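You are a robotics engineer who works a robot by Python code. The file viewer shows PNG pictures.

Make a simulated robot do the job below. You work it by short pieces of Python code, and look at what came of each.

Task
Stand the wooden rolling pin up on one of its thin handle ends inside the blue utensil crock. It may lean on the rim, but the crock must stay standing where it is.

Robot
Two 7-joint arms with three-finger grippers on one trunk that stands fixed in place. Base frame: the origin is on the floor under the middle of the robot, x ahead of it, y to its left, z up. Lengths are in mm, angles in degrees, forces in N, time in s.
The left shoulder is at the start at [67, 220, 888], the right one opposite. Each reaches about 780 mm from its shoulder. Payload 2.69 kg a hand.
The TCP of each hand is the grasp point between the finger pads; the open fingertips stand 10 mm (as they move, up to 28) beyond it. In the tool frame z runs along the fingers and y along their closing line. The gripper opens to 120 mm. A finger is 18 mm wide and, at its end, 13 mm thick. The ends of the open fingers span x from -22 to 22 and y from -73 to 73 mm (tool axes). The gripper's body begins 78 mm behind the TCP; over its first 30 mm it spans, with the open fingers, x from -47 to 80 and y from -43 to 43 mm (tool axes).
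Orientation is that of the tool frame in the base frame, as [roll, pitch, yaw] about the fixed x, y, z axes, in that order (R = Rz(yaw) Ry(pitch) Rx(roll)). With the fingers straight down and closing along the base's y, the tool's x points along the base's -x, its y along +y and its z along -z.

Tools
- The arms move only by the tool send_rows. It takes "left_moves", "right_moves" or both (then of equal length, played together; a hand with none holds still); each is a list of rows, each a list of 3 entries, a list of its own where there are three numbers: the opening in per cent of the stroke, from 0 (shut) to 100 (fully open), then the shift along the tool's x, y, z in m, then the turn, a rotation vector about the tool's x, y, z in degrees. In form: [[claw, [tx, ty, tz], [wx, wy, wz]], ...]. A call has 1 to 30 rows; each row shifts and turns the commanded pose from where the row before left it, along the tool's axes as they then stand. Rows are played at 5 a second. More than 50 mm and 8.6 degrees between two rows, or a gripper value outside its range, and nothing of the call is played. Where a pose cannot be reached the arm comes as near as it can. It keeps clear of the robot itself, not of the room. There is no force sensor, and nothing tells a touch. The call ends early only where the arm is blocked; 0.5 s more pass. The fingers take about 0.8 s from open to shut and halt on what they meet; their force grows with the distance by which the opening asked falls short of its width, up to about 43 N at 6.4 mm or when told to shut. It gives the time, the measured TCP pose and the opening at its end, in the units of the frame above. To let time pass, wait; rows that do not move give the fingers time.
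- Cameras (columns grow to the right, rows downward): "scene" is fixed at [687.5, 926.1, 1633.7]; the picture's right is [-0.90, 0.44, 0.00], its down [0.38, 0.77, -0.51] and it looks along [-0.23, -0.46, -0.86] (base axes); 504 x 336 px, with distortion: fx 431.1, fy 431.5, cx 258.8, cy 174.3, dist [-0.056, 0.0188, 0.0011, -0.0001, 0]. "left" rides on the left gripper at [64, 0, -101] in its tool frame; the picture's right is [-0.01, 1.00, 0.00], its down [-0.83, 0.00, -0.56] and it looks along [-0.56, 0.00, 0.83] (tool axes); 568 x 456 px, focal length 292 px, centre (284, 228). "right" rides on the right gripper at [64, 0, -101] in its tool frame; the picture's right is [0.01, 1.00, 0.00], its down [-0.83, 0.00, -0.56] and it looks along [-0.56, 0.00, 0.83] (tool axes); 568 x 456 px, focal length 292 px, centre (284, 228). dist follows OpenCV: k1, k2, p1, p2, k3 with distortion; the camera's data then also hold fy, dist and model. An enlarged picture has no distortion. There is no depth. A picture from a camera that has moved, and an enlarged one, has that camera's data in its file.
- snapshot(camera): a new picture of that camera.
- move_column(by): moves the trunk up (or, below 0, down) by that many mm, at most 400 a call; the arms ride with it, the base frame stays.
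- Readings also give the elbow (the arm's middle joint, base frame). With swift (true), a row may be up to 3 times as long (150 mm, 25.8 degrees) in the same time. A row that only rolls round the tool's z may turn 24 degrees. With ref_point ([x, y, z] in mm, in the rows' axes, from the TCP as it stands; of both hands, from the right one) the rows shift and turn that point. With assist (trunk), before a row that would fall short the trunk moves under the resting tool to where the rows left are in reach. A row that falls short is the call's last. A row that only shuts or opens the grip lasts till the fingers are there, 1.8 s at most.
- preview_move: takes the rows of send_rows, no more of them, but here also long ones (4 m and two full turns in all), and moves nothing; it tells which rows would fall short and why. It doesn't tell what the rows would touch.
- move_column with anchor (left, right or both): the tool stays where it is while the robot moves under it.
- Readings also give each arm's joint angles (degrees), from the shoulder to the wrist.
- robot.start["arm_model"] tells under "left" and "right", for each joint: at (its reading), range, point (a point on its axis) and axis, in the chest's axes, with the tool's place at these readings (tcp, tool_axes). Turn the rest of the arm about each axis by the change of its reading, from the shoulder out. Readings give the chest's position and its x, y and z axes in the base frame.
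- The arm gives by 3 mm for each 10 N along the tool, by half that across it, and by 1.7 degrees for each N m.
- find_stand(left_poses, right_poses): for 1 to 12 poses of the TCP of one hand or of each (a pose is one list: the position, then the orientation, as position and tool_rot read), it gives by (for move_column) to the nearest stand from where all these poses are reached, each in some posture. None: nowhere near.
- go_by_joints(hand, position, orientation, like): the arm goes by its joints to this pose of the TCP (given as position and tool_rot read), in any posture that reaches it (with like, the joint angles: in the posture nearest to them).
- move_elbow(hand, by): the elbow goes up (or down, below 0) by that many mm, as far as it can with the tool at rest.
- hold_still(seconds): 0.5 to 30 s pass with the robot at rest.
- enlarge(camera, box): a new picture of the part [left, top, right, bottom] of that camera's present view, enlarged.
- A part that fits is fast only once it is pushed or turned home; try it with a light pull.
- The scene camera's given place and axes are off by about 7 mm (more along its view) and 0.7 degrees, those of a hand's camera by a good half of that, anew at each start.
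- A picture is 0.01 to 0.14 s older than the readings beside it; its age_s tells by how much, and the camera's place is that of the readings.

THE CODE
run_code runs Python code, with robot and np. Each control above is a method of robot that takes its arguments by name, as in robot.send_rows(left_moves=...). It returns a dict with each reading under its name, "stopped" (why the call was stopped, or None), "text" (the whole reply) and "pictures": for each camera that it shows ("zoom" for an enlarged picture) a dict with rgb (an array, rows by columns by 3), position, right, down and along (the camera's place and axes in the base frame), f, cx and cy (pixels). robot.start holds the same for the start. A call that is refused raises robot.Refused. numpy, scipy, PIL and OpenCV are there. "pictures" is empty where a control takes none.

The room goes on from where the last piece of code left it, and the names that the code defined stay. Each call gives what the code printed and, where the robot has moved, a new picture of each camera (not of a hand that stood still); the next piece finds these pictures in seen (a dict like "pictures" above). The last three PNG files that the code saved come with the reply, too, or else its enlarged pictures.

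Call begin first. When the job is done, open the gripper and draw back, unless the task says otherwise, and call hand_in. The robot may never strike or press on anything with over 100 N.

Request:
begin()

```text
The code runs in /workdir/runs/start0.
t: 0.0
left_position: [287.3, 448.3, 1018.1]
left_tool_rot: [179.8, 0.0, -179.9]
left_finger_gap: 120.2
left_joint angles: [169.6, -6.5, -106.9, 77.5, -135.0, 115.2, 91.1]
left_elbow: [261.7, 214.3, 1103.9]
right_position: [405.5, 9.8, 1003.1]
right_tool_rot: [-179.9, 0.0, -180.0]
right_finger_gap: 120.3
right_joint angles: [168.4, -0.9, 89.5, 51.5, 128.5, 115.2, -118.9]
right_elbow: [274.8, -185.5, 1094.1]
trunk travel left (down, up): [-258.0, 180.0]
chest position: [50.4, 0.3, 899.4]
chest axes: [[0.8343, 0.0003, -0.5514], [-0.0004, 1.0, 0.0], [0.5514, 0.0002, 0.8343]]
at 0 s; pictures: scene, right, left
```

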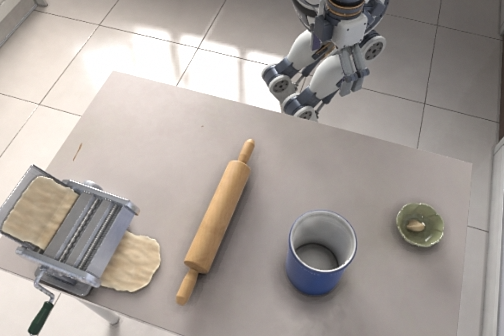

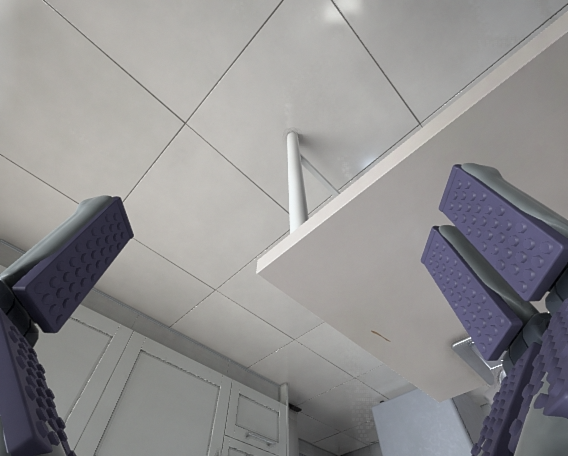

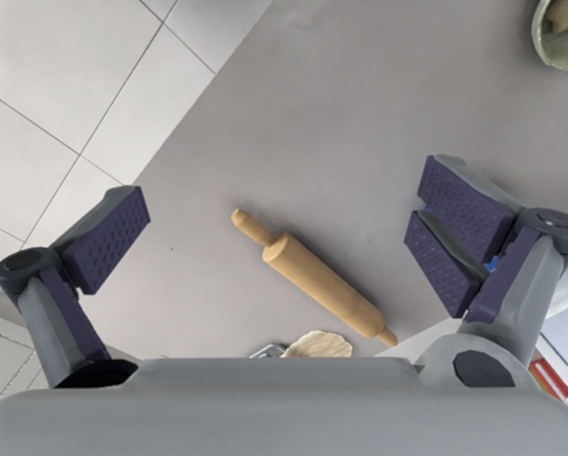

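```python
import json
s=robot.start
for k,v in s.items():
    if k not in('pictures','text'): print(k,v)
for c,p in s['pictures'].items():
    print(c,{k:(v if k!='rgb' else v.shape) for k,v in p.items()})
from PIL import Image
r=robot.enlarge(camera='scene',box=[150,110,400,320])
print(r['text'])
for c,p in r['pictures'].items():
    print(c,{k:(v if k!='rgb' else v.shape) for k,v in p.items()})
```

```text
stopped None
t 0.0
left_position [287.3, 448.3, 1018.1]
left_tool_rot [179.8, 0.0, -179.9]
left_finger_gap 120.2
left_joint angles [169.6, -6.5, -106.9, 77.5, -135.0, 115.2, 91.1]
left_elbow [261.7, 214.3, 1103.9]
right_position [405.5, 9.8, 1003.1]
right_tool_rot [-179.9, 0.0, -180.0]
right_finger_gap 120.3
right_joint angles [168.4, -0.9, 89.5, 51.5, 128.5, 115.2, -118.9]
right_elbow [274.8, -185.5, 1094.1]
trunk travel left (down, up) [-258.0, 180.0]
chest position [50.4, 0.3, 899.4]
chest axes [[0.8343, 0.0003, -0.5514], [-0.0004, 1.0, 0.0], [0.5514, 0.0002, 0.8343]]
arm_model {'left': {'at': [169.6, -6.54, -106.94, 77.53, -135.0, 115.16, 91.14], 'range': [[-66.0, 170.0], [-23.0, 147.0], [-147.0, 147.0], [2.0, 144.0], [-164.0, 164.0], [-115.0, 115.0], [-172.0, 172.0]], 'point': [[20.0, 154.2, 0.0], [20.0, 220.2, 0.0], [35.7, 210.3, 85.4], [64.7, 214.0, 289.1], [52.2, 282.7, 346.7], [11.7, 447.8, 413.8], [42.0, 448.0, 367.9]], 'axis': [[0.0, -1.0, 0.0], [-0.9836, 0.0, 0.1806], [-0.1794, 0.1139, -0.9772], [-0.9469, -0.2894, 0.1401], [0.2218, -0.9034, -0.367], [-0.8342, 0.0191, -0.5512], [-0.5513, -0.0037, 0.8343]], 'slides': [False, False, False, False, False, False, False], 'tcp': [133.2, 448.6, 229.9], 'tool_axes': [[-0.8343, -0.0008, -0.5513], [-0.0027, 1.0, 0.0026], [0.5513, 0.0037, -0.8343]]}, 'right': {'at': [168.35, -0.92, 89.49, 51.53, 128.51, 115.16, -118.86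], 'range': [[-66.0, 170.0], [-23.0, 147.0], [-147.0, 147.0], [2.0, 144.0], [-164.0, 164.0], [-115.0, 115.0], [-172.0, 172.0]], 'point': [[20.0, -154.2, 0.0], [20.0, -220.2, 0.0], [37.6, -218.8, 85.6], [78.9, -187.3, 284.7], [94.5, -136.3, 357.9], [118.2, 8.6, 466.8], [148.6, 8.6, 420.9]], 'axis': [[0.0, -1.0, 0.0], [0.9794, 0.0, -0.2019], [0.2019, 0.016, 0.9793], [-0.9794, 0.0089, 0.2018], [0.1299, 0.7927, 0.5956], [-0.7308, 0.4825, -0.4829], [0.5513, 0.0001, -0.8343]], 'slides': [False, False, False, False, False, False, False], 'tcp': [239.7, 8.6, 282.9], 'tool_axes': [[-0.8343, -0.0002, -0.5513], [-0.0002, 1.0, 0.0], [0.5513, 0.0001, -0.8343]]}}
scene {'position': array([ 687.5,  926.1, 1633.7]), 'right': array([-0.8967,  0.4425,  0.    ]), 'down': array([ 0.3802,  0.7703, -0.5119]), 'along': array([-0.2266, -0.4591, -0.859 ]), 'f': 431.1, 'cx': 258.8, 'cy': 174.3, 'fy': 431.5, 'dist': array([-0.056 ,  0.0188,  0.0011, -0.0001,  0.    ]), 'model': 'radial', 'age_s': 0.035, 'rgb': (336, 504, 3)}
right {'position': array([ 340.5,    9. , 1103.7]), 'right': array([-4.2e-03,  1.0e+00,  2.0e-04]), 'down': array([0.8314, 0.0034, 0.5555]), 'along': array([ 0.5555,  0.0025, -0.8315]), 'f': 292.3, 'cx': 284.0, 'cy': 228.0, 'age_s': 0.027, 'rgb': (456, 568, 3)}
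left {'position': array([ 221.7,  448.3, 1117.7]), 'right': array([0.0054, 1.    , 0.0034]), 'down': array([ 0.8311, -0.0064,  0.5562]), 'along': array([ 5.562e-01, -1.000e-04, -8.311e-01]), 'f': 292.3, 'cx': 284.0, 'cy': 228.0, 'age_s': 0.017, 'rgb': (456, 568, 3)}
1.57 times; it has an f, cx and cy of its own
zoom {'position': array([ 687.5,  926.1, 1633.7]), 'right': array([-0.8967,  0.4425,  0.    ]), 'down': array([ 0.3802,  0.7703, -0.5119]), 'along': array([-0.2266, -0.4591, -0.859 ]), 'f': 675.0, 'cx': 226.1, 'cy': 101.3, 'age_s': 0.035, 'rgb': (332, 504, 3)}
at 0 s; pictures: 002_zoom.png
```

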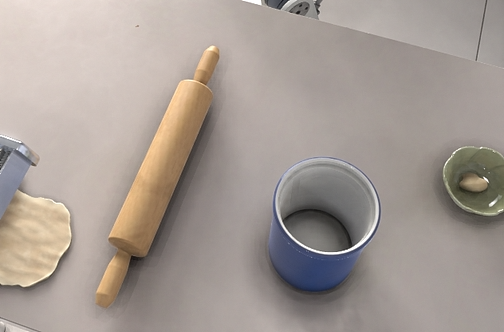

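```python
import cv2
from scipy.spatial.transform import Rotation as Rot
def ray(p,u,v):
    fx=p['f']; fy=p.get('fy',fx)
    if 'dist' in p and p['dist'] is not None and np.any(p['dist']):
        K=np.array([[fx,0,p['cx']],[0,fy,p['cy']],[0,0,1]])
        x,y=cv2.undistortPoints(np.array([[[u,v]]],float),K,np.array(p['dist']))[0,0]
    else:
        x=(u-p['cx'])/fx; y=(v-p['cy'])/fy
    d=np.array(p['along'])+x*np.array(p['right'])+y*np.array(p['down'])
    return np.array(p['position'],float), d/np.linalg.norm(d)
def proj(p,X):
    X=np.atleast_2d(X)-np.array(p['position'])
    z=X@p['along']; x=X@p['right']/z; y=X@p['down']/z
    fx=p['f']; fy=p.get('fy',fx)
    if 'dist' in p and p['dist'] is not None:
        k1,k2,p1,p2,k3=p['dist']; r2=x*x+y*y
        s=1+k1*r2+k2*r2*r2+k3*r2**3
        x,y=x*s+2*p1*x*y+p2*(r2+2*x*x), y*s+p1*(r2+2*y*y)+2*p2*x*y
    return np.stack([fx*x+p['cx'],fy*y+p['cy']],1)
def tri(obs):
    A=np.zeros((3,3));b=np.zeros(3);rs=[]
    for p,u,v in obs:
        o,d=ray(p,u,v);M=np.eye(3)-np.outer(d,d);A+=M;b+=M@o;rs.append((o,M))
    X=np.linalg.solve(A,b)
    return X.round(1),[round(float(np.linalg.norm(M@(X-o))),1) for o,M in rs]
def onz(p,u,v,z):
    o,d=ray(p,u,v);return (o+d*(z-o[2])/d[2]).round(1)
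S0=s['pictures']['scene'];L0=s['pictures']['left'];R0=s['pictures']['right']
print(tri([(S0,251,140),(L0,234,212)]))
print(tri([(S0,181,303),(L0,395,344)]))
print('corner',tri([(S0,113,71),(R0,257,259)]))
print('mark',tri([(S0,78,151),(R0,380,335)]))
print('dot',tri([(S0,202,126),(L0,172,249)]))
def big(p,box,k,name):
    im=Image.fromarray(p['rgb']).crop(box); im=im.resize((im.width*k,im.height*k),Image.BICUBIC); im.save(name)
big(L0,(200,180,440,380),4,'a.png')
r=robot.enlarge(camera='scene',box=[270,200,380,300]); Z1=r['pictures']['zoom']
```

```text
(array([431.6, 374.1, 769.1]), [5.8, 5.8])
(array([730. , 663.5, 769.5]), [0.7, 0.7])
corner (array([665.4, -41.3, 728.8]), [11.3, 11.3])
mark (array([826.8, 195.6, 749.8]), [1.9, 1.9])
dot (array([518.5, 259.1, 739.3]), [5.6, 5.6])
at 0 s; pictures: a.png
```

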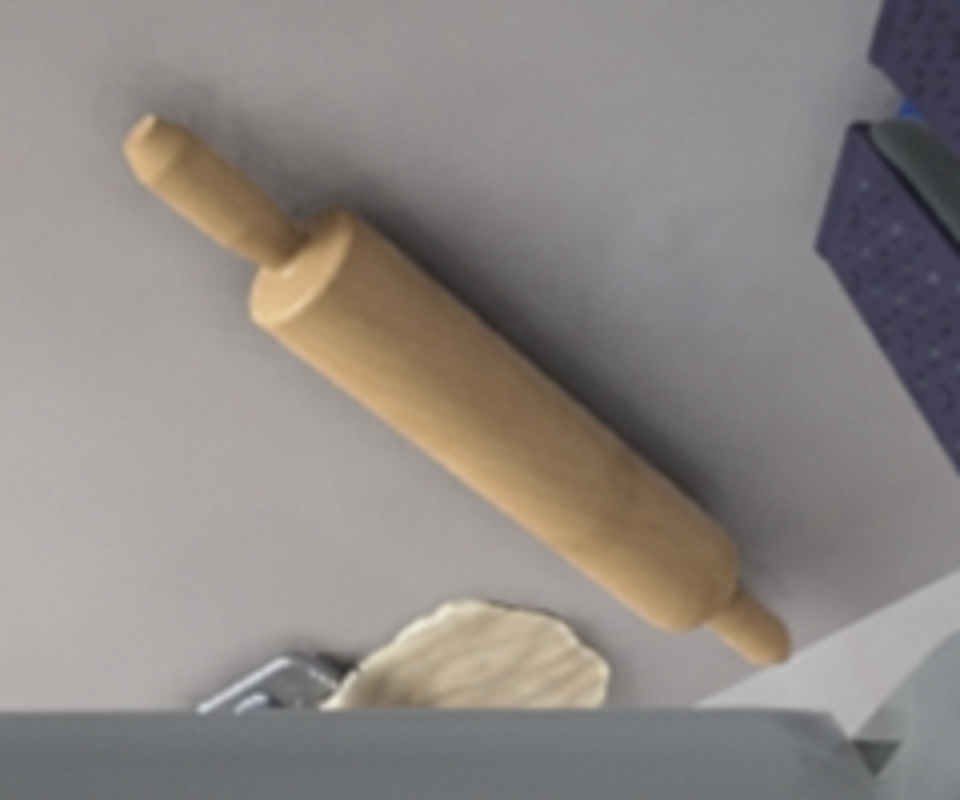

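```python
print({k:v for k,v in Z1.items() if k!='rgb'},Z1['rgb'].shape)
big(Z1,(0,0,Z1['rgb'].shape[1],Z1['rgb'].shape[0]),2,'a.png')
for z in (740,880,900,920):
    print(z,onz(S0,322,240,z),onz(S0,289,240,z),onz(S0,356,240,z), onz(S0,314,294,z))
for n,(u,v) in dict(bowl=(420,224),corner=(113,71),c2=(472,164),c3=(461,335),edge=(0,268),e2=(180,333),dough=(130,260),pm=(135,210)).items(): print(n,onz(S0,u,v,740))
```

```text
{'position': array([ 687.5,  926.1, 1633.7]), 'right': array([-0.8967,  0.4425,  0.    ]), 'down': array([ 0.3802,  0.7703, -0.5119]), 'along': array([-0.2266, -0.4591, -0.859 ]), 'f': 1418.2, 'cx': 32.4, 'cy': -84.6, 'age_s': 0.035} (332, 504, 3)
740 [401.1 662.3 740. ] [466.7 629.8 740. ] [333.3 696.  740. ] [476.9 758.7 740. ]
880 [445.9 703.6 880. ] [501.3 676.2 880. ] [388.8 732.1 880. ] [509.9 784.9 880. ]
900 [452.3 709.5 900. ] [506.2 682.9 900. ] [396.7 737.2 900. ] [514.6 788.7 900. ]
920 [458.7 715.4 920. ] [511.1 689.5 920. ] [404.6 742.4 920. ] [519.3 792.4 920. ]
bowl [180.9 728.6 740. ]
corner [672.5 -42.3 740. ]
c2 [-36.  655.6 740. ]
c3 [254.  963.3 740. ]
edge [1061.3  411.5  740. ]
e2 [755.3 708.7 740. ]
dough [798.1 518.6 740. ]
pm [750.6 407.8 740. ]
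at 0 s; pictures: a.png
```

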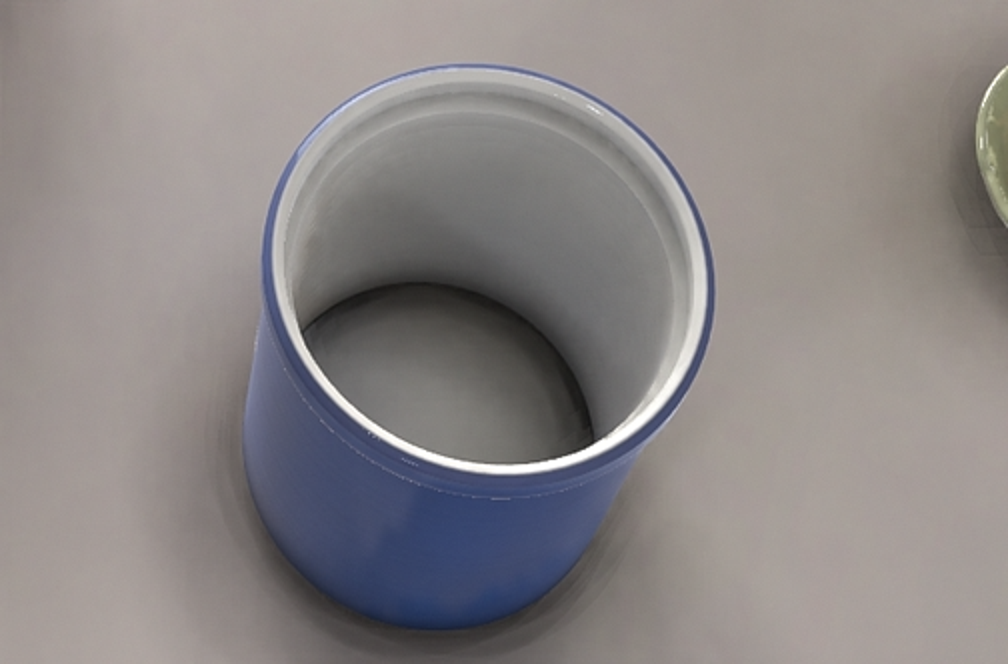

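```python
def circ(P):
    P=np.array(P)[:,:2];A=np.c_[2*P,np.ones(len(P))];b=(P**2).sum(1)
    x=np.linalg.lstsq(A,b,rcond=None)[0];r=np.sqrt(x[2]+x[0]**2+x[1]**2)
    return x[:2].round(1),round(r,1),round(np.std(np.linalg.norm(P-x[:2],axis=1)),2)
rim=np.array([(470,64),(380,85),(305,140),(263,240),(285,345),(350,425),(440,470),(510,479),(600,458),(680,390),(715,290),(690,190),(620,112),(550,76)])/2
base=np.array([(245,440),(262,515),(310,580),(380,620),(440,630),(510,615),(570,572)])/2
inb=np.array([(305,328),(350,295),(415,282),(490,298),(555,345),(590,410)])/2
print('base',circ([onz(Z1,u,v,742) for u,v in base]))
print('inb',circ([onz(Z1,u,v,748) for u,v in inb]))
for z in (880,900,910,920,930): print(z,circ([onz(Z1,u,v,z) for u,v in rim]))
```

```text
base (array([449.9, 709.9]), np.float64(58.9), np.float64(0.11))
inb (array([449.8, 709.3]), np.float64(54.0), np.float64(0.21))
880 (array([444.1, 704.4]), np.float64(63.1), np.float64(0.52))
900 (array([450.6, 710.3]), np.float64(61.4), np.float64(0.5))
910 (array([453.8, 713.2]), np.float64(60.6), np.float64(0.5))
920 (array([457.1, 716.1]), np.float64(59.8), np.float64(0.5))
930 (array([460.3, 719.1]), np.float64(58.9), np.float64(0.5))
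at 0 s; pictures: none, as the robot has not moved
```

```python
AM=s['arm_model']['left']
state=dict(s)
def upd(r):
    for k,v in r.items():
        if k not in('pictures','text'): state[k]=v
    return r
def RM(e): return Rot.from_euler('xyz',e,degrees=True).as_matrix()
def EU(R): return Rot.from_matrix(R).as_euler('xyz',degrees=True)
def fk(q,cp=None,ca=None,allp=False):
    cp=np.array(state['chest position'] if cp is None else cp); C=np.array(state['chest axes'] if ca is None else ca).T
    R=np.eye(3);t=np.zeros(3);pts=[]
    for i in range(7):
        a=np.array(AM['axis'][i]);a=a/np.linalg.norm(a);p=np.array(AM['point'][i])
        pts.append(cp+C@(R@p+t))
        Ri=Rot.from_rotvec(a*np.radians(q[i]-AM['at'][i])).as_matrix()
        t=R@(p-Ri@p)+t;R=R@Ri
    P=cp+C@(R@np.array(AM['tcp'])+t);RR=C@R@np.array(AM['tool_axes']).T
    return (P,RR,pts) if allp else (P,RR)
print(fk(AM['at'],allp=True))
def frame(z,xh):
    z=np.array(z,float);z/=np.linalg.norm(z);x=np.array(xh,float);x-=z*(x@z);x/=np.linalg.norm(x)
    return np.c_[x,np.cross(z,x),z]
Zv=np.array([0,0,1.])
def hd(d): return np.array([np.cos(np.radians(d)),np.sin(np.radians(d)),0])
def sd(a): return np.sin(np.radians(a))
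def cd(a): return np.cos(np.radians(a))
u=hd(44.1);cen=np.array([581,519,770.])
def pose(P,R): return [float(x) for x in P]+[float(x) for x in EU(R)]
for a in (0,10,20):
    R=frame(u*sd(a)-Zv*cd(a),-u)
    print('B',a,robot.find_stand(left_poses=[pose(cen-45*u,R)])['text'])
    R=frame(u*sd(a)-Zv*cd(a),u)
    print('A',a,robot.find_stand(left_poses=[pose(cen+35*u,R)])['text'])
for a in (0,10,20,30):
    R=frame(hd(50)*cd(a)-Zv*sd(a),Zv)
    print('ins',a,robot.find_stand(left_poses=[pose([450,710,1180],R),pose([450,710,1000],R)])['text'])
```

```text
(array([ 288.11618,  448.98594, 1017.75909]), array([[-1.00004299e+00, -1.21897000e-03, -8.49100000e-05],
       [-1.16055000e-03,  9.99999710e-01,  3.69853000e-03],
       [ 8.34300000e-05,  3.65796000e-03, -1.00004331e+00]]), [array([ 67.02432, 154.506  , 888.372  ]), array([ 66.99792, 220.506  , 888.372  ]), array([127.18995, 210.62779, 950.96424]), array([ 263.70335,  214.37723, 1104.92055]), array([ 285.00776,  283.085  , 1159.86873]), array([ 288.15151,  448.18627, 1238.18196]), array([ 288.12146,  448.38618, 1183.18017])])
B 0 by: None
A 0 by: None
B 10 by: 0.0
A 10 by: None
B 20 by: 0.0
A 20 by: None
code5:36: UserWarning: Gimbal lock detected. Setting third angle to zero since it is not possible to uniquely determine all angles.
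  print('ins',a,robot.find_stand(left_poses=[pose([450,710,1180],R),pose([450,710,1000],R)])['text'])
ins 0 by: 100.0
ins 10 by: 100.0
ins 20 by: 100.0
ins 30 by: None
at 0 s; pictures: scene
```

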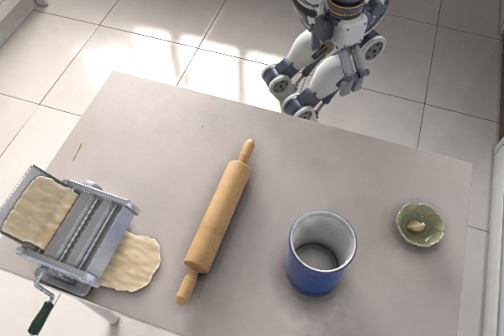

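```python
r=upd(robot.move_column(by=100)); print(r['text'])
for a in (10,15,20,25):
    R=frame(u*sd(a)-Zv*cd(a),-u)
    print('B',a,robot.find_stand(left_poses=[pose(cen-45*u,R)])['text'])
```

```text
t: 1.7
left_position: [288.1, 448.4, 1116.3]
left_tool_rot: [179.9, -0.2, -179.9]
left_finger_gap: 120.2
left_joint angles: [160.8, -6.0, -104.1, 74.1, -133.9, 115.3, 95.6]
left_elbow: [245.5, 218.2, 1204.7]
right_position: [406.4, 8.7, 1101.7]
right_tool_rot: [179.9, -0.3, -179.8]
right_finger_gap: 120.3
right_joint angles: [159.9, -4.1, 84.1, 43.8, 130.1, 115.3, -125.2]
right_elbow: [253.1, -172.6, 1189.5]
trunk travel left (down, up): [-358.0, 80.0]
chest position: [31.1, -1.0, 997.4]
chest axes: [[0.9086, -0.0001, -0.4177], [0.0, 1.0, -0.0001], [0.4177, 0.0001, 0.9086]]
B 10 by: -100.0
B 15 by: -100.0
B 20 by: -100.0
B 25 by: -100.0
at 2 s; pictures: scene, right, left
```

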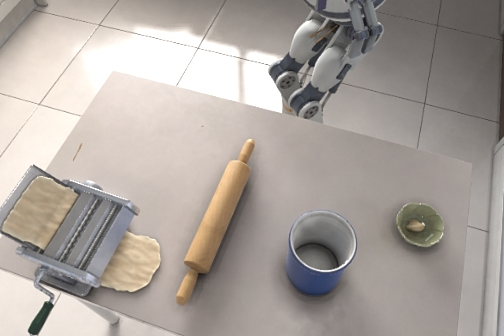

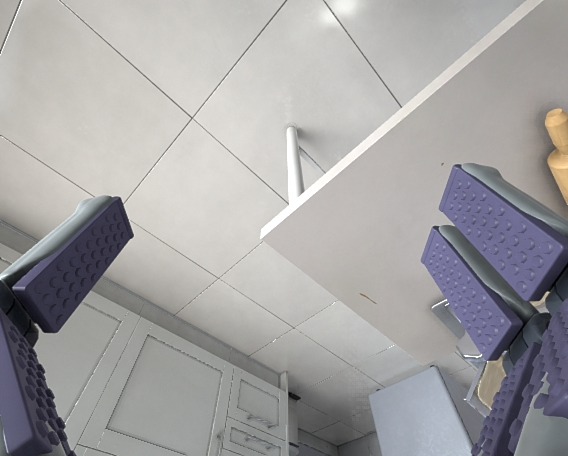

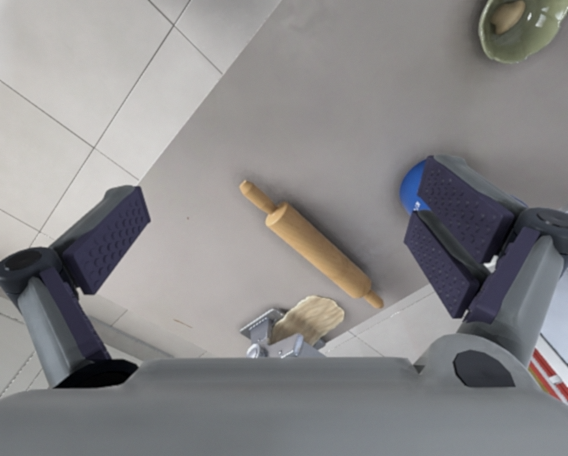

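```python
L1=seen['left'];R1=seen['right']
def cur(): return np.array(state['left_position']),RM(state['left_tool_rot'])
def interp(P0,R0,P1,R1,mm=30,dg=6):
    w=Rot.from_matrix(R0.T@R1).as_rotvec()
    n=max(1,int(np.ceil(max(np.linalg.norm(P1-P0)/mm,np.degrees(np.linalg.norm(w))/dg))))
    return [(P0+(P1-P0)*i/n,R0@Rot.from_rotvec(w*i/n).as_matrix()) for i in range(1,n+1)]
def torows(P0,R0,path,claw):
    rows=[]
    for P,R in path:
        rows.append([claw,[float(x) for x in R0.T@(P-P0)/1000],[float(x) for x in np.degrees(Rot.from_matrix(R0.T@R).as_rotvec())]])
        P0,R0=P,R
    return rows
def mkpath(wps,mm=30,dg=6,start=None):
    P0,R0=cur() if start is None else start;path=[]
    for P,R in wps:
        P=np.array(P,float);path+=interp(P0,R0,P,R,mm,dg);P0,R0=P,R
    return path
def prev(wps,claw=100,mm=30,dg=6):
    path=mkpath(wps,mm,dg);rows=torows(*cur(),path,claw)
    r=robot.preview_move(left_moves=rows[:30]);print(len(rows),'rows;',r['text']);return r
def show():
    print({k:state[k] for k in('t','left_position','left_tool_rot','left_finger_gap','left_joint angles','left_elbow','chest position','stopped')})
def play(path,claw,**kw):
    while path:
        rows=torows(*cur(),path[:30],claw);last=path[:30][-1];path=path[30:]
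        r=upd(robot.send_rows(left_moves=rows,**kw))
        if r['stopped']: print('STOP',r['text']);break
    show();P,R=cur();print('err',(P-last[0]).round(1),np.degrees(Rot.from_matrix(R@last[1].T).as_rotvec()).round(1))
    return r
def go(wps,claw,mm=30,dg=6,**kw): return play(mkpath(wps,mm,dg),claw,**kw)
from scipy.optimize import least_squares
lo=np.array(AM['range'])[:,0];hi=np.array(AM['range'])[:,1]
def ik(P,R,q0,cp=None,ca=None,reg=0.02):
    q0=np.clip(q0,lo+1.01,hi-1.01)
    def f(q):
        p,r=fk(q,cp,ca)
        return np.r_[p-P,np.degrees(Rot.from_matrix(r@R.T).as_rotvec())*5,(q-q0)*reg]
    o=least_squares(f,q0,bounds=(lo+1,hi-1))
    return o.x,np.linalg.norm(o.fun[:6])
CH0=([50.4,0.3,899.4],[[0.8343,0.0003,-0.5514],[-0.0004,1.0,0.0],[0.5514,0.0002,0.8343]])
CH1=(state['chest position'],state['chest axes'])
Rg=frame(u*sd(15)-Zv*cd(15),-u)
Rv=frame(hd(50)*sd(10)-Zv*cd(10),-hd(50))
prev([([400,560,1090],Rv)])
```

```text
9 rows; every row is in reach
at 2 s; pictures: scene
```

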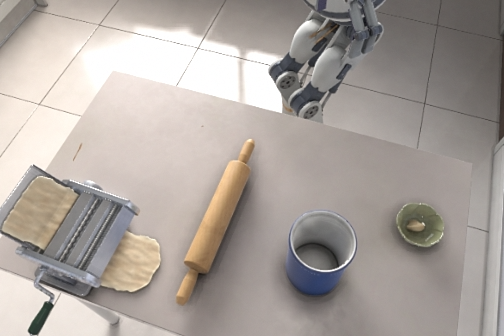

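```python
r=go([([400,560,1090],Rv)],100)
```

```text
{'t': 4.0, 'left_position': [399.1, 561.2, 1089.8], 'left_tool_rot': [-180.0, 10.2, -130.2], 'left_finger_gap': 120.2, 'left_joint angles': [154.1, 18.8, -104.6, 33.4, -110.2, 110.1, 167.6], 'left_elbow': [248.2, 340.8, 1162.3], 'chest position': [30.8, -1.2, 997.4], 'stopped': None}
err [-0.9  1.2 -0.2] [ 0.2 -0.1 -0.2]
at 4 s; pictures: scene, left
```

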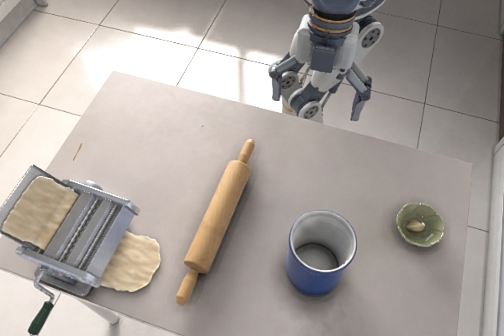

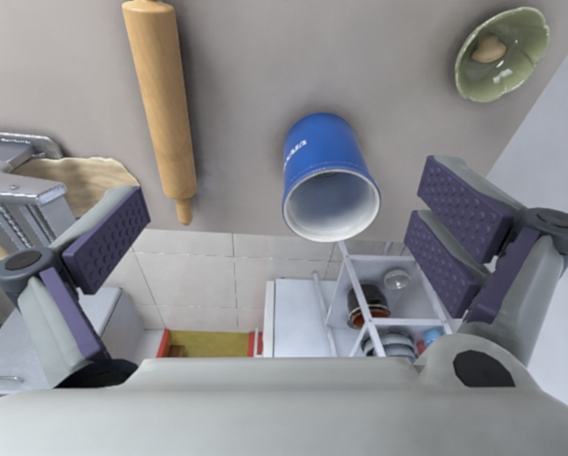

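```python
L2=seen['left']
Zc=robot.enlarge(camera='left',box=[250,100,410,250])['pictures']['zoom']
Zp=robot.enlarge(camera='left',box=[60,0,300,240])['pictures']['zoom']
from PIL import ImageDraw
def ring(c,ax,r,n=48):
    ax=np.array(ax,float);ax/=np.linalg.norm(ax);e=np.cross(ax,[0.3,0.1,1] if abs(ax[2])<.9 else [1,0,0]);e/=np.linalg.norm(e);f=np.cross(ax,e)
    t=np.linspace(0,2*np.pi,n+1);return np.array(c)+r*(np.outer(np.cos(t),e)+np.outer(np.sin(t),f))
def over(p,curves,name,k=2,box=None):
    im=Image.fromarray(p['rgb']);box=box or (0,0,im.width,im.height);im=im.crop(box);im=im.resize((im.width*k,im.height*k),Image.BICUBIC);d=ImageDraw.Draw(im)
    for c in curves:
        q=(proj(p,c)+0.5-np.array(box[:2]))*k;d.line([tuple(x) for x in q],fill=(255,0,0),width=1)
    im.save(name)
over(Zc,[ring([450,710,898],Zv,61.5),ring([450,710,742],Zv,59)],'a.png')
A=np.array([431.6,374.1,769]);B=np.array([730,663.5,769])
over(Zp,[ring(cen-130*u,u,29),ring(cen+130*u,u,29),np.array([A,B])],'b.png')
```

```text
at 4 s; pictures: a.png, b.png
```

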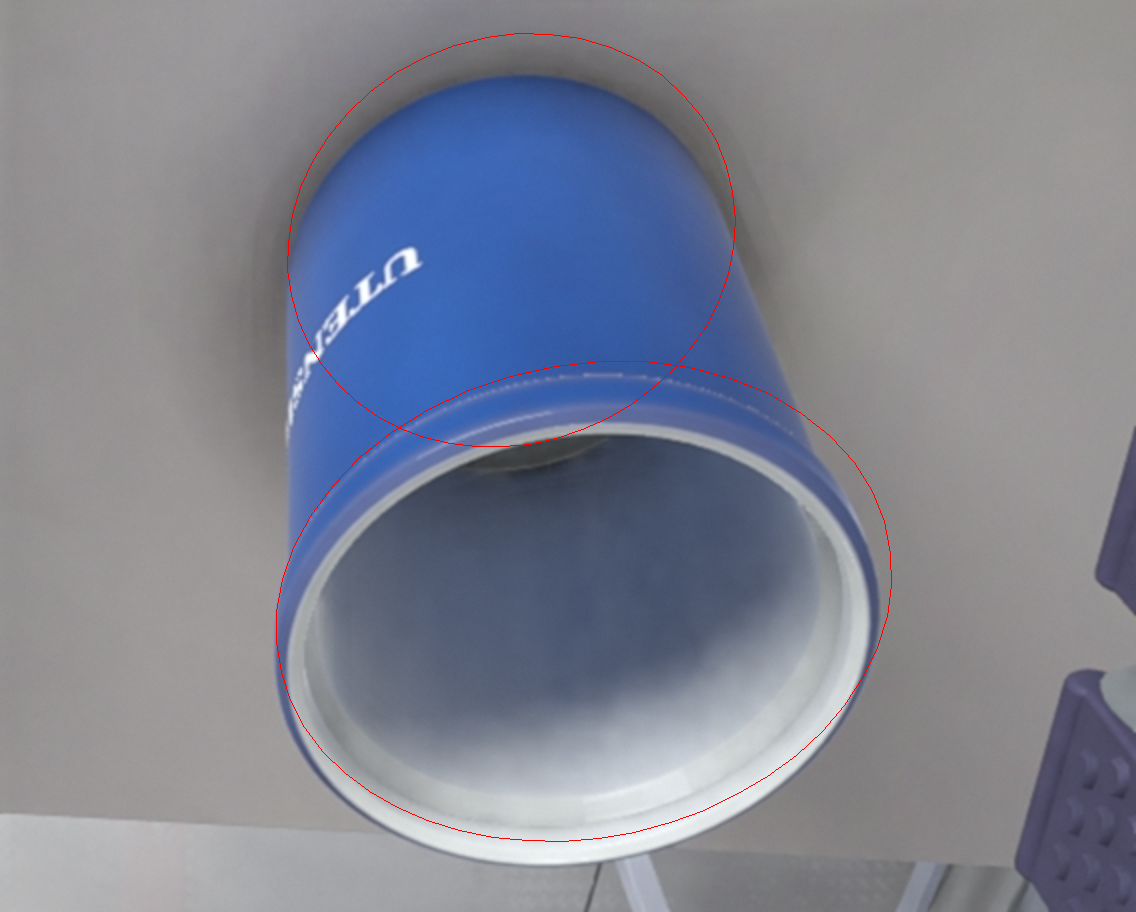

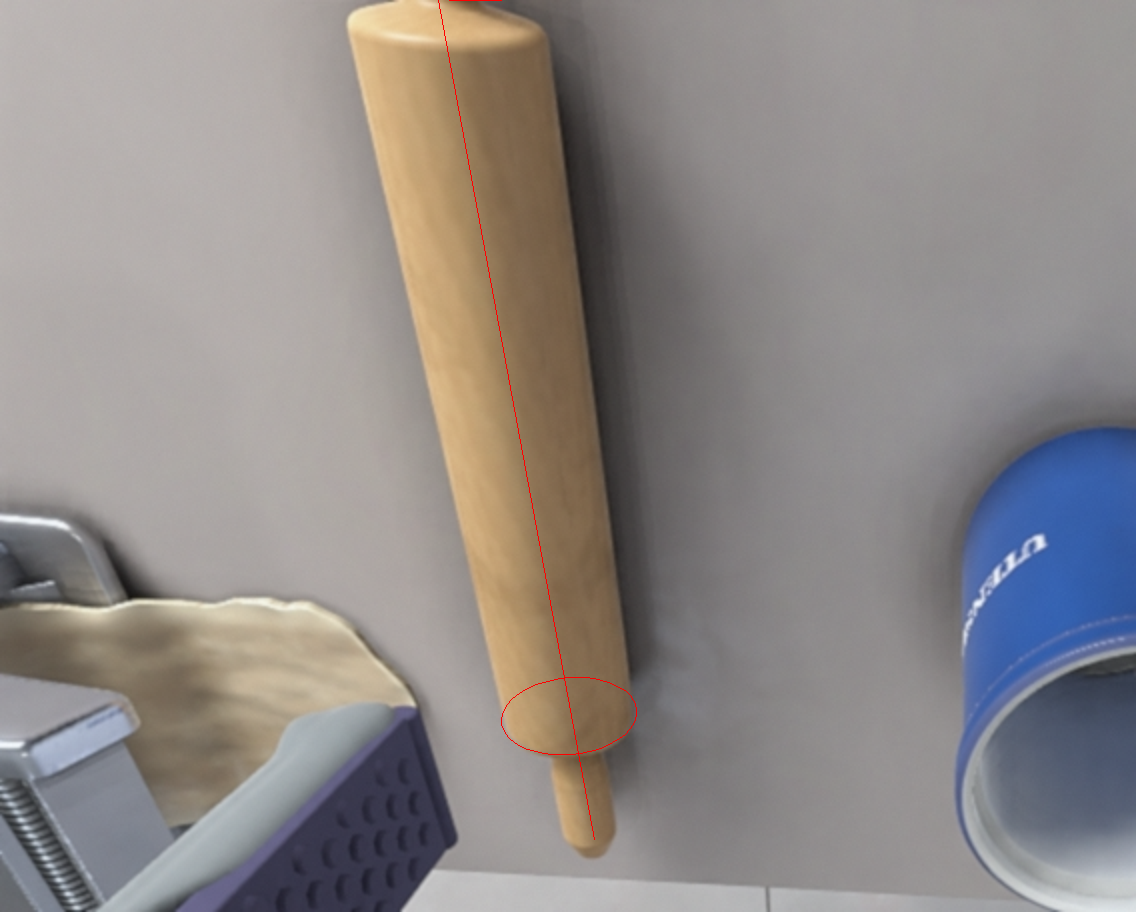

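```python
np.set_printoptions(suppress=True,linewidth=150,precision=1)
q=np.array(state['left_joint angles'])
print(fk(q)[0])
for a in (10,15,20,25):
  for off in (30,45,60):
    R=frame(u*sd(a)-Zv*cd(a),-u)
    qq,e=ik(cen-off*u,R,q,*CH0);print(a,off,qq,round(e,1),fk(qq,*CH0,allp=True)[2][3])
print()
for h in (30,50,70):
  for a in (15,20,30,40):
    R=frame(hd(h)*cd(a)-Zv*sd(a),Zv)
    for P in ([455,716,1180],[485,750,990]):
        q0=np.array([130,20,-100,50,-100,60,-20.])
        qq,e=ik(np.array(P),R,q0,*CH1);print(h,a,P,qq,round(e,1),fk(qq,*CH1,allp=True)[2][3])
```

```text
[ 401.2  559.8 1091. ]
10 30 [132.3   5.6 -97.4  46.8 -90.3  90.8 171. ] 0.9 [350.1 277.  935.9]
10 45 [134.5   1.1 -92.4  54.8 -95.6  88.4 167.5] 0.0 [352.  254.6 945.2]
10 60 [134.4  -2.8 -92.9  62.  -95.4  88.5 164.2] 0.0 [353.7 234.5 945.2]
15 30 [133.7  -0.1 -93.   57.1 -93.5  83.5 166.3] 0.0 [353.3 248.6 941.8]
15 45 [133.6  -3.9 -93.5  64.1 -92.9  83.8 163.1] 0.0 [354.7 229.2 941.3]
15 60 [133.4  -7.3 -94.1  70.2 -92.5  84.1 160.3] 0.0 [354.8 211.7 940.6]
20 30 [132.5  -4.8 -94.1  66.  -90.2  79.  162. ] 0.0 [355.6 224.4 936.4]
20 45 [132.2  -8.1 -94.7  72.  -89.5  79.6 159.3] 0.0 [355.5 207.3 935.2]
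20 60 [131.9 -11.3 -95.3  77.4 -88.9  80.1 156.9] 0.0 [354.6 191.4 933.8]
25 30 [130.9  -8.9 -95.3  73.5 -86.1  74.9 158.1] 0.0 [356.3 203.6 928.7]
25 45 [130.5 -11.9 -96.   78.9 -85.3  75.7 155.8] 0.0 [355.3 188.  926.8]
25 60 [130.1 -14.8 -96.8  83.9 -84.6  76.5 153.8] 0.0 [353.5 173.3 924.8]

30 15 [455, 716, 1180] [157.2  21.  -97.7  60.3 -62.3  63.  -69.2] 0.0 [ 239.5  350.  1168.8]
30 15 [485, 750, 990] [128.6  26.3 -89.2  67.8 -30.   64.2 -84.6] 0.0 [ 290.7  373.5 1048.2]
30 20 [455, 716, 1180] [160.3  23.1 -96.2  53.2 -73.1  62.6 -62.2] 0.0 [ 226.8  359.2 1174.7]
30 20 [485, 750, 990] [132.6  27.1 -88.7  64.4 -40.3  62.4 -81. ] 0.0 [ 283.9  377.1 1064.1]
30 30 [455, 716, 1180] [163.6  32.4 -97.2  28.9 -90.3  67.7 -42.2] 0.0 [ 198.3  399.1 1165.3]
30 30 [485, 750, 990] [140.2  30.2 -85.9  54.2 -63.2  58.7 -70.2] 0.0 [ 264.3  390.3 1089.6]
30 40 [455, 716, 1180] [ 165.    38.9 -100.5   11.6  -97.3   75.   -29.3] 21.7 [ 178.7  424.  1153.2]
30 40 [485, 750, 990] [142.7  37.2 -86.4  35.3 -82.7  61.2 -51.3] 0.0 [ 239.7  418.  1088.3]
50 15 [455, 716, 1180] [ 146.3   11.1 -105.2   68.4  -65.9   49.8  -50.1] 0.0 [ 284.3  302.1 1142.4]
50 15 [485, 750, 990] [ 113.7   15.6 -103.    75.6  -29.    48.7  -57.6] 0.0 [322.5 323.9 990.5]
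50 20 [455, 716, 1180] [ 150.5   12.9 -103.    61.9  -77.7   50.8  -43. ] 0.0 [ 270.8  311.1 1156.6]
50 20 [485, 750, 990] [120.4  16.1 -99.6  72.3 -40.3  48.3 -56.5] 0.0 [ 319.5  326.8 1020.8]
50 30 [455, 716, 1180] [ 155.    20.5 -104.2   42.9  -94.1   59.8  -26. ] 0.0 [ 245.5  346.8 1164.6]
50 30 [485, 750, 990] [132.4  19.3 -92.4  62.5 -66.4  46.6 -48. ] 0.0 [ 301.8  342.  1071.1]
50 40 [455, 716, 1180] [ 160.6   34.2 -107.    11.6 -104.5   71.9   -7. ] 12.2 [ 200.1  405.5 1156.8]
50 40 [485, 750, 990] [137.   26.2 -92.1  46.3 -86.8  53.  -30.6] 0.0 [ 279.1  373.  1084.6]
70 15 [455, 716, 1180] [ 138.5    8.6 -111.7   61.5  -92.4   41.7  -10.6] 0.0 [ 305.   288.6 1113. ]
70 15 [485, 750, 990] [ 116.5    9.7 -100.    68.7  -69.3   26.   -19.2] 0.0 [ 331.3  295.9 1002.9]
70 20 [455, 716, 1180] [ 141.1   11.5 -112.8   54.5  -97.4   48.2   -5.4] 0.0 [ 295.2  302.9 1123.6]
70 20 [485, 750, 990] [121.1  11.1 -97.8  65.4 -79.3  29.4 -14.5] 0.0 [ 327.5  302.8 1024.1]
70 30 [455, 716, 1180] [ 148.6   21.4 -114.7   31.5 -106.4   62.3    7.3] 0.0 [ 260.   349.4 1144.7]
70 30 [485, 750, 990] [125.6  16.3 -99.6  55.2 -91.3  41.4  -4.2] 0.0 [ 315.2  327.6 1045.2]
70 40 [455, 716, 1180] [ 155.4   30.2 -114.6   11.6 -110.9   73.3   15.7] 20.4 [ 222.6  388.  1153.6]
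70 40 [485, 750, 990] [ 130.2   25.5 -102.7   36.8  -99.1   54.9    6.7] 0.0 [ 289.4  369.6 1062. ]
at 4 s; pictures: none, as the robot has not moved
```

```python
Rg=frame(u*sd(17)-Zv*cd(17),-u)
r=go([([430,372,1060],frame(u*sd(5)-Zv*cd(5),-hd(35)))],100)
L3=r['pictures']['left']
r=upd(robot.move_column(by=-100));show()
```

```text
{'t': 5.8, 'left_position': [431.4, 368.8, 1061.5], 'left_tool_rot': [179.0, 4.9, -144.7], 'left_finger_gap': 120.2, 'left_joint angles': [145.9, -16.8, -102.5, 70.0, -112.1, 113.9, 153.4], 'left_elbow': [288.9, 165.1, 1142.9], 'chest position': [30.8, -1.0, 997.4], 'stopped': None}
err [ 1.4 -3.2  1.5] [0.1 0.1 0.4]
Traceback (most recent call last):
  File "code11", line 3, in <module>
    L3=r['pictures']['left']
       ~~~~~~~~~~~~~^^^^^^^^
KeyError: 'left'
at 6 s; pictures: scene, left
```

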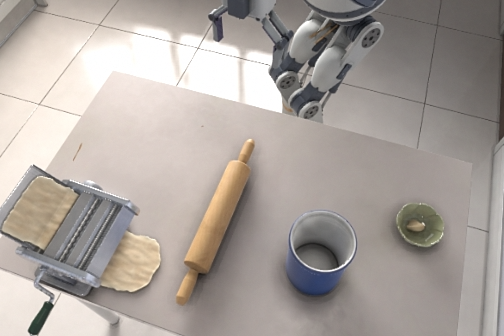

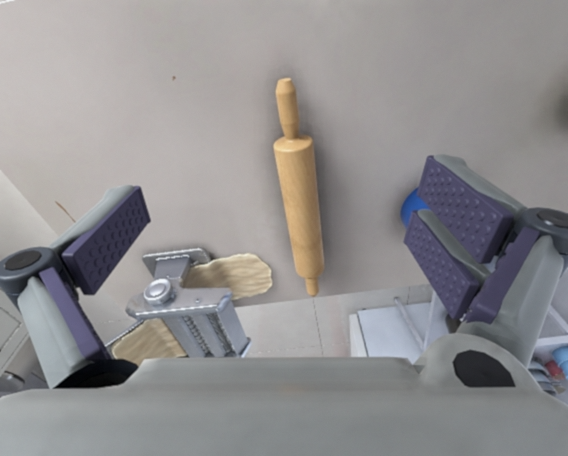

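```python
L3=seen['left']
Z3=robot.enlarge(camera='left',box=[150,60,450,310])['pictures']['zoom']
big(Z3,(0,0,568,456),2,'a.png')
r=upd(robot.move_column(by=-100));show()
```

```text
{'t': 7.6, 'left_position': [431.5, 370.8, 963.4], 'left_tool_rot': [179.5, 4.9, -145.0], 'left_finger_gap': 120.2, 'left_joint angles': [154.9, -18.5, -103.2, 75.9, -114.1, 113.4, 148.3], 'left_elbow': [304.2, 153.4, 1048.5], 'chest position': [49.1, -0.3, 901.7], 'stopped': None}
at 8 s; pictures: scene, right, left, a.png
```

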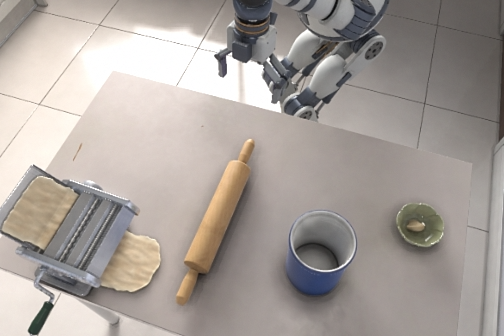

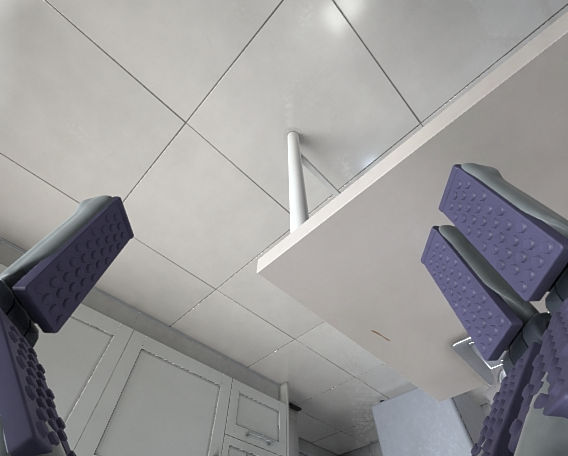

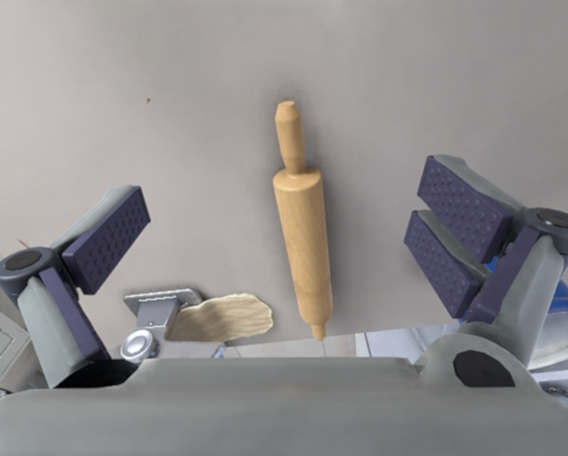

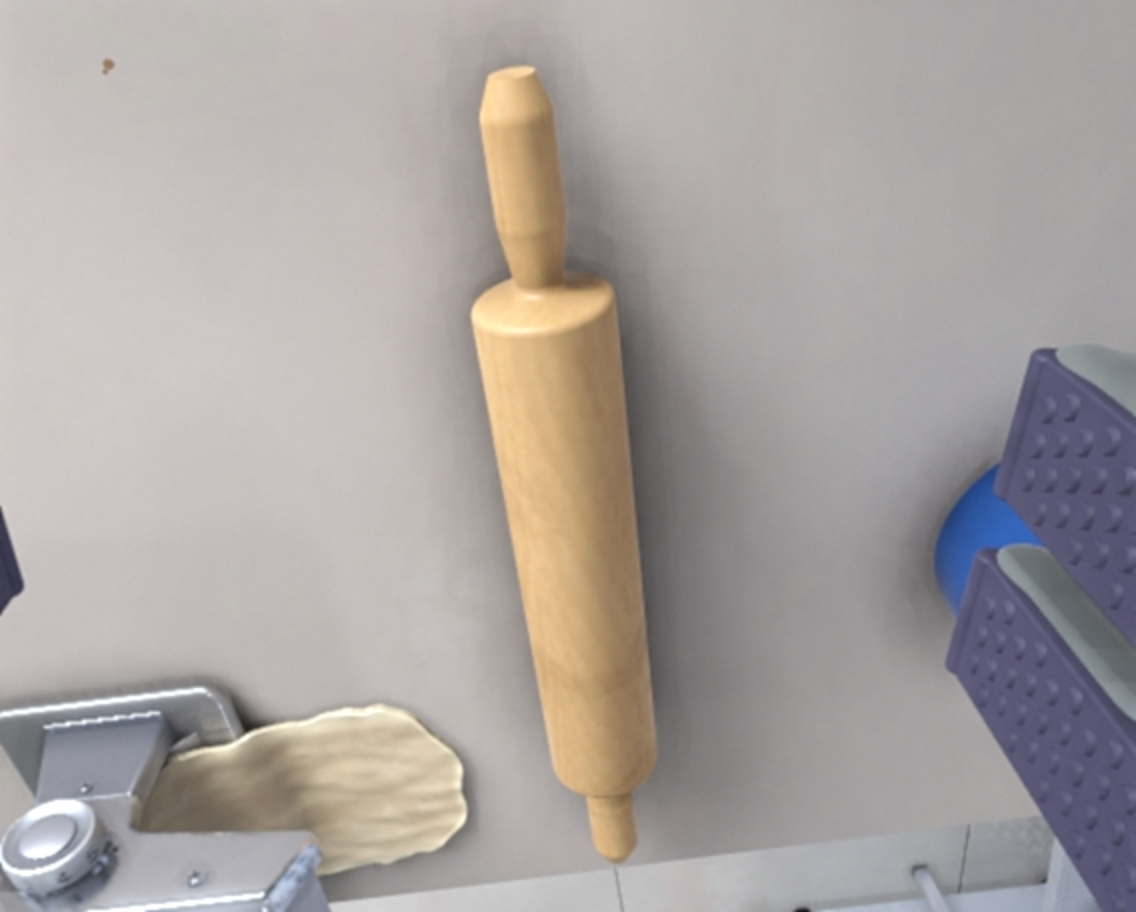

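```python
L4=seen['left']
Z4=robot.enlarge(camera='left',box=[120,80,460,350])['pictures']['zoom']
big(Z4,(0,0,Z4['rgb'].shape[1],Z4['rgb'].shape[0]),2,'a.png')
ZS1=robot.enlarge(camera='scene',box=[180,115,300,195])['pictures']['zoom']
ZS2=robot.enlarge(camera='scene',box=[140,230,260,310])['pictures']['zoom']
big(ZS1,(0,0,504,336),2,'b.png');big(ZS2,(0,0,504,336),2,'c.png')
```

```text
at 8 s; pictures: a.png, b.png, c.png
```

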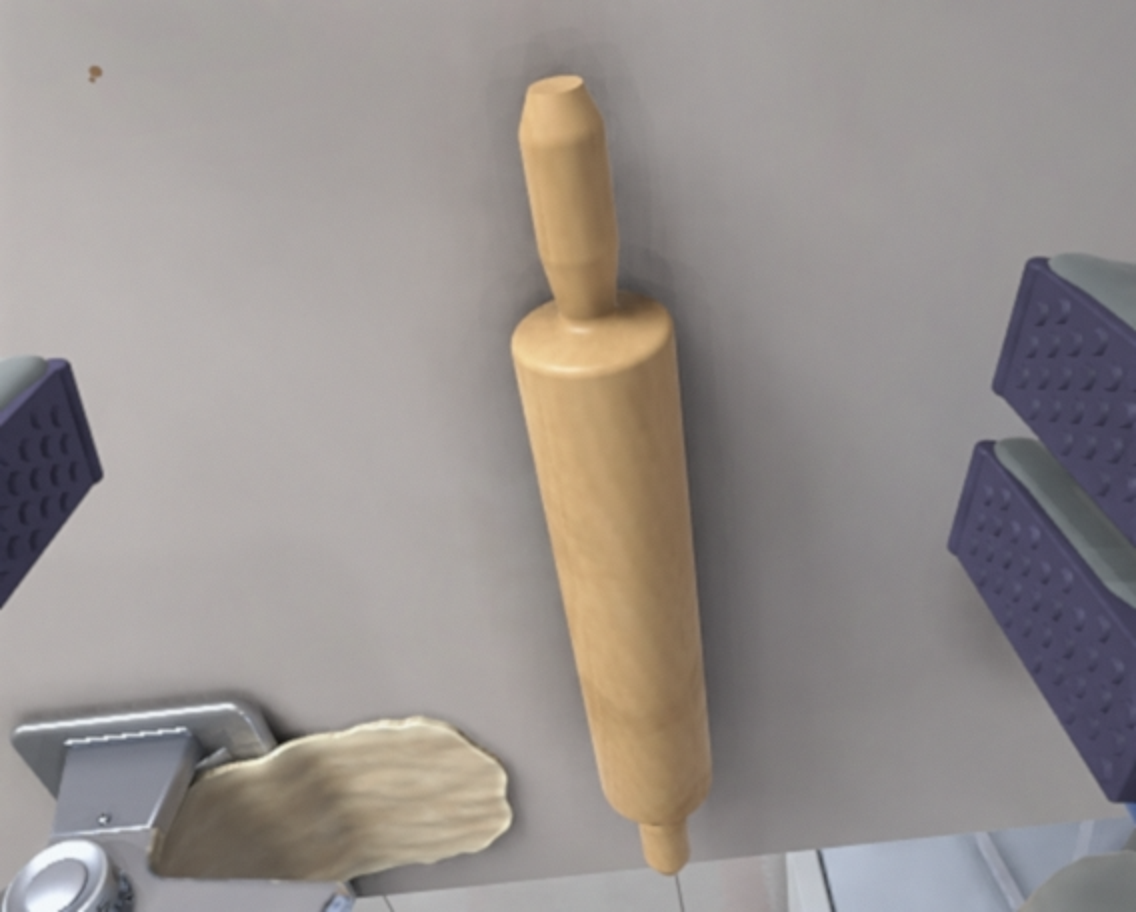

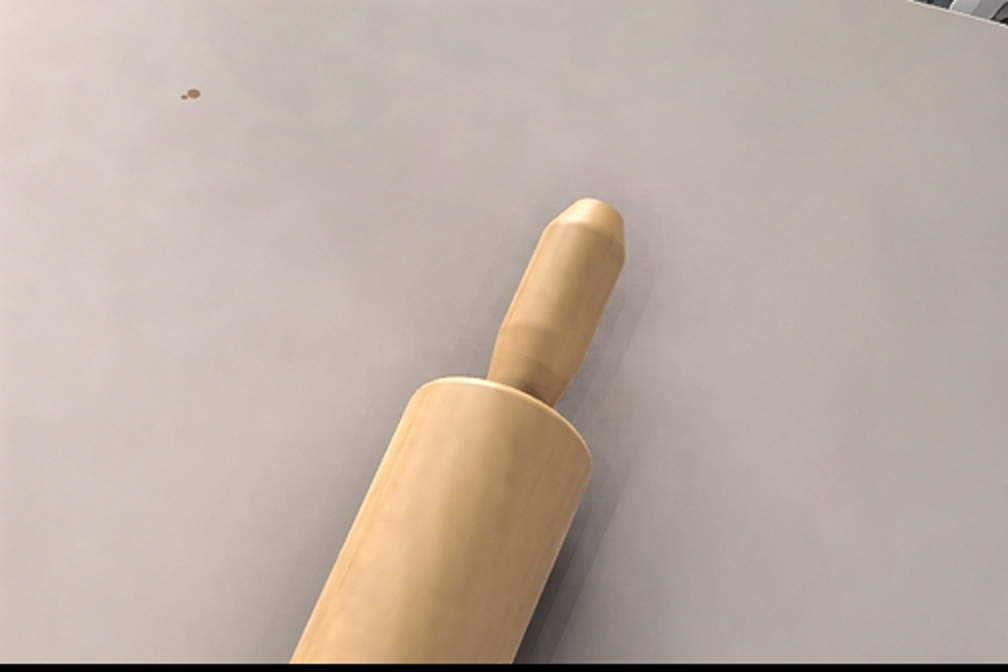

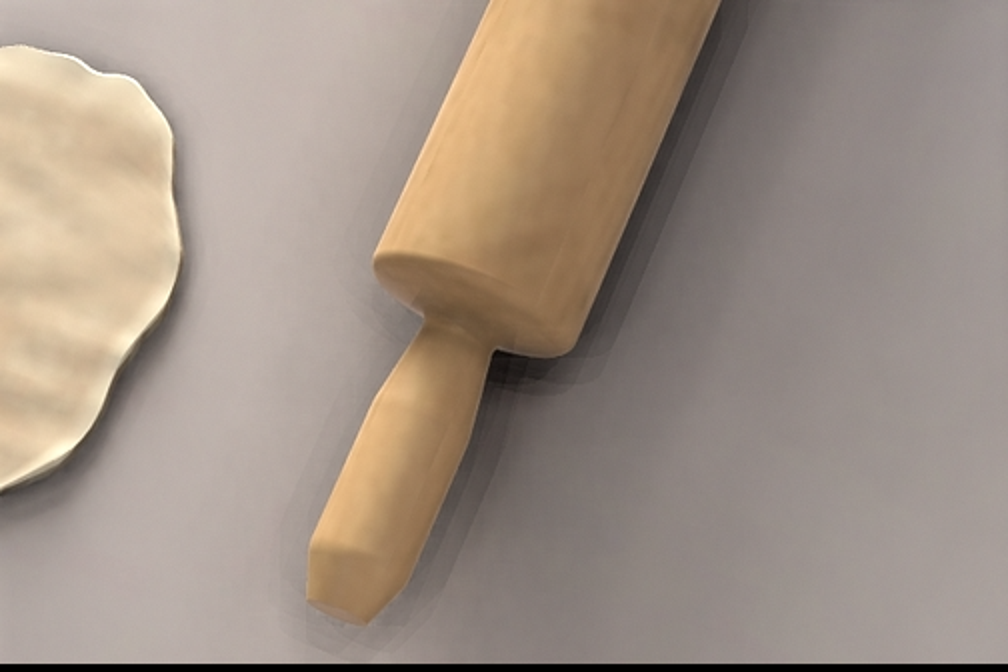

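```python
def corr(p,c):
    B=np.c_[p['right'],p['down'],p['along']];B2=B@Rot.from_rotvec(np.radians(c[3:])).as_matrix()
    q=dict(p);q['position']=p['position']+B@c[:3];q['right'],q['down'],q['along']=B2.T;return q
views=dict(Z3=(Z3,'h'),Z4=(Z4,'h'),Zp=(Zp,'h'),Zc=(Zc,'h'),L0=(L0,'h'),L1=(L1,'h'),ZS1=(ZS1,'s'),ZS2=(ZS2,'s'),Z1=(Z1,'s'))
def h2(*pts): return [(x/2,y/2) for x,y in pts]
def l0(*pts): return [(200+x/4,180+y/4) for x,y in pts]
O=dict(crumb=dict(Z3=h2((108,64)),Z4=h2((95,72)),ZS1=h2((194,94)),L0=[(172.5,249.5)],L1=[(188.5,218.5)]),
 near=dict(Z3=h2((512,74)),Z4=h2((555,85)),ZS1=h2((597,209)),L0=l0((140,129))),
 far=dict(ZS2=h2((337,611)),Z3=h2((615,856)),Z4=h2((668,867)),Zp=h2((592,850))),
 bn=dict(Z4=h2((593,335)),Z3=h2((544,305))), bf=dict(ZS2=h2((475,303))),
 sil=dict(Z3=h2((476,335),(553,765),(616,305),(656,745)),Z4=h2((514,360),(601,780),(675,330),(711,770)),Zp=h2((350,40),(500,700),(549,45),(630,680)),ZS1=h2((413,397),(291,662),(591,468),(514,660)),ZS2=h2((488,2),(376,255),(719,2),(577,342)),L0=l0((272,333),(650,617),(360,220),(720,535))),
 rim=dict(Zc=h2((287,660),(310,585),(380,505),(480,447),(600,423),(720,443),(810,495),(862,570),(870,620),(850,700),(780,782),(680,840),(560,862),(440,848),(340,785),(297,715)),Z1=h2((470,68),(380,91),(308,146),(272,240),(293,340),(355,420),(440,464),(510,472),(598,452),(673,386),(706,290),(683,192),(616,117),(550,80))),
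 base=dict(Zc=h2((300,215),(350,148),(430,95),(520,75),(610,92),(680,145),(715,200)),Z1=[tuple(b) for b in base]))
def unpack(x):
    return dict(ch=x[:6],cs=x[6:12],zt=x[12],cr=x[13:15],c=x[15:17],hd=x[17],L=x[18],Lb=x[19],r=x[20],cc=x[21:23],zr=x[23],rr=x[24],rb=x[25])
def res(x):
    m=unpack(x);out=[];uu=hd(m['hd']);c=np.r_[m['c'],m['zt']+m['r']]
    V={k:corr(p,m['ch'] if t=='h' else m['cs']) for k,(p,t) in views.items()}
    X=dict(crumb=np.r_[m['cr'],m['zt']],near=c-uu*m['L']/2,far=c+uu*m['L']/2,bn=c-uu*m['Lb']/2,bf=c+uu*m['Lb']/2)
    for n,obs in O.items():
        for k,pts in obs.items():
            for a,b in pts:
                o,d=ray(V[k],a,b)
                if n in X: out+=list(np.cross(d,X[n]-o))
                elif n=='sil':
                    nn=np.cross(d,uu);nn/=np.linalg.norm(nn);out.append(abs(nn@(c-o))-m['r'])
                else:
                    z=m['zr'] if n=='rim' else m['zt']+3;P=o+d*(z-o[2])/d[2]
                    out.append((np.linalg.norm(P[:2]-m['cc'])-(m['rr'] if n=='rim' else m['rb']))*0.6)
    return np.r_[out,m['ch'][:3]/3,m['ch'][3:]/0.35,m['cs'][:3]/np.array([5,5,9]),m['cs'][3:]/0.6]
x0=np.r_[np.zeros(12),740,518,259,581,519,44,415,260,29,450,710,898,59,59]
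o=least_squares(res,x0);M=unpack(o.x);print({k:np.round(v,2) for k,v in M.items()},np.std(o.fun),abs(o.fun).max())
print(np.sqrt(np.diag(np.linalg.inv(o.jac.T@o.jac))))
```

```text
{'ch': array([ 2.1,  1.4, -0.1,  0.1,  0.3,  0. ]), 'cs': array([ 1.5,  5.2, -3.7, -0.5,  0.1,  0.5]), 'zt': np.float64(735.17), 'cr': array([520.2, 267.7]), 'c': array([586.9, 529. ]), 'hd': np.float64(43.74), 'L': np.float64(421.26), 'Lb': np.float64(255.35), 'r': np.float64(27.6), 'cc': array([454.6, 723.5]), 'zr': np.float64(895.97), 'rr': np.float64(59.46), 'rb': np.float64(59.65)} 0.5034079976671194 2.496356577877087
[1.7 2.2 2.3 0.2 0.2 0.2 3.7 3.5 3.6 0.2 0.2 0.2 3.3 1.7 1.7 1.3 1.4 0.2 1.6 1.7 0.2 1.2 1.3 3.1 0.4 0.7]
at 8 s; pictures: none, as the robot has not moved
```

```python
u=hd(M['hd']);cen=np.r_[M['c'],M['zt']+M['r']];CC=np.r_[M['cc'],0]
Rg=frame(u*sd(17)-Zv*cd(17),-u)
G=cen-38*u+np.array([0,0,8.])
print(G)
pre=G-Rg[:,2]*70
prev([(pre,Rg),(G,Rg)])
r=go([(pre,Rg)],100,mm=25)
```

```text
[559.5 502.7 770.8]
10 rows; every row is in reach
{'t': 9.9, 'left_position': [545.2, 489.9, 836.0], 'left_tool_rot': [179.8, 16.7, -136.1], 'left_finger_gap': 120.2, 'left_joint angles': [139.6, -2.7, -96.5, 60.3, -96.6, 88.0, 164.5], 'left_elbow': [346.7, 236.1, 977.3], 'chest position': [49.0, -0.2, 901.7], 'stopped': None}
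err [ 0.5  1.3 -1.7] [-0.1  0.3  0.2]
at 10 s; pictures: scene, left
```

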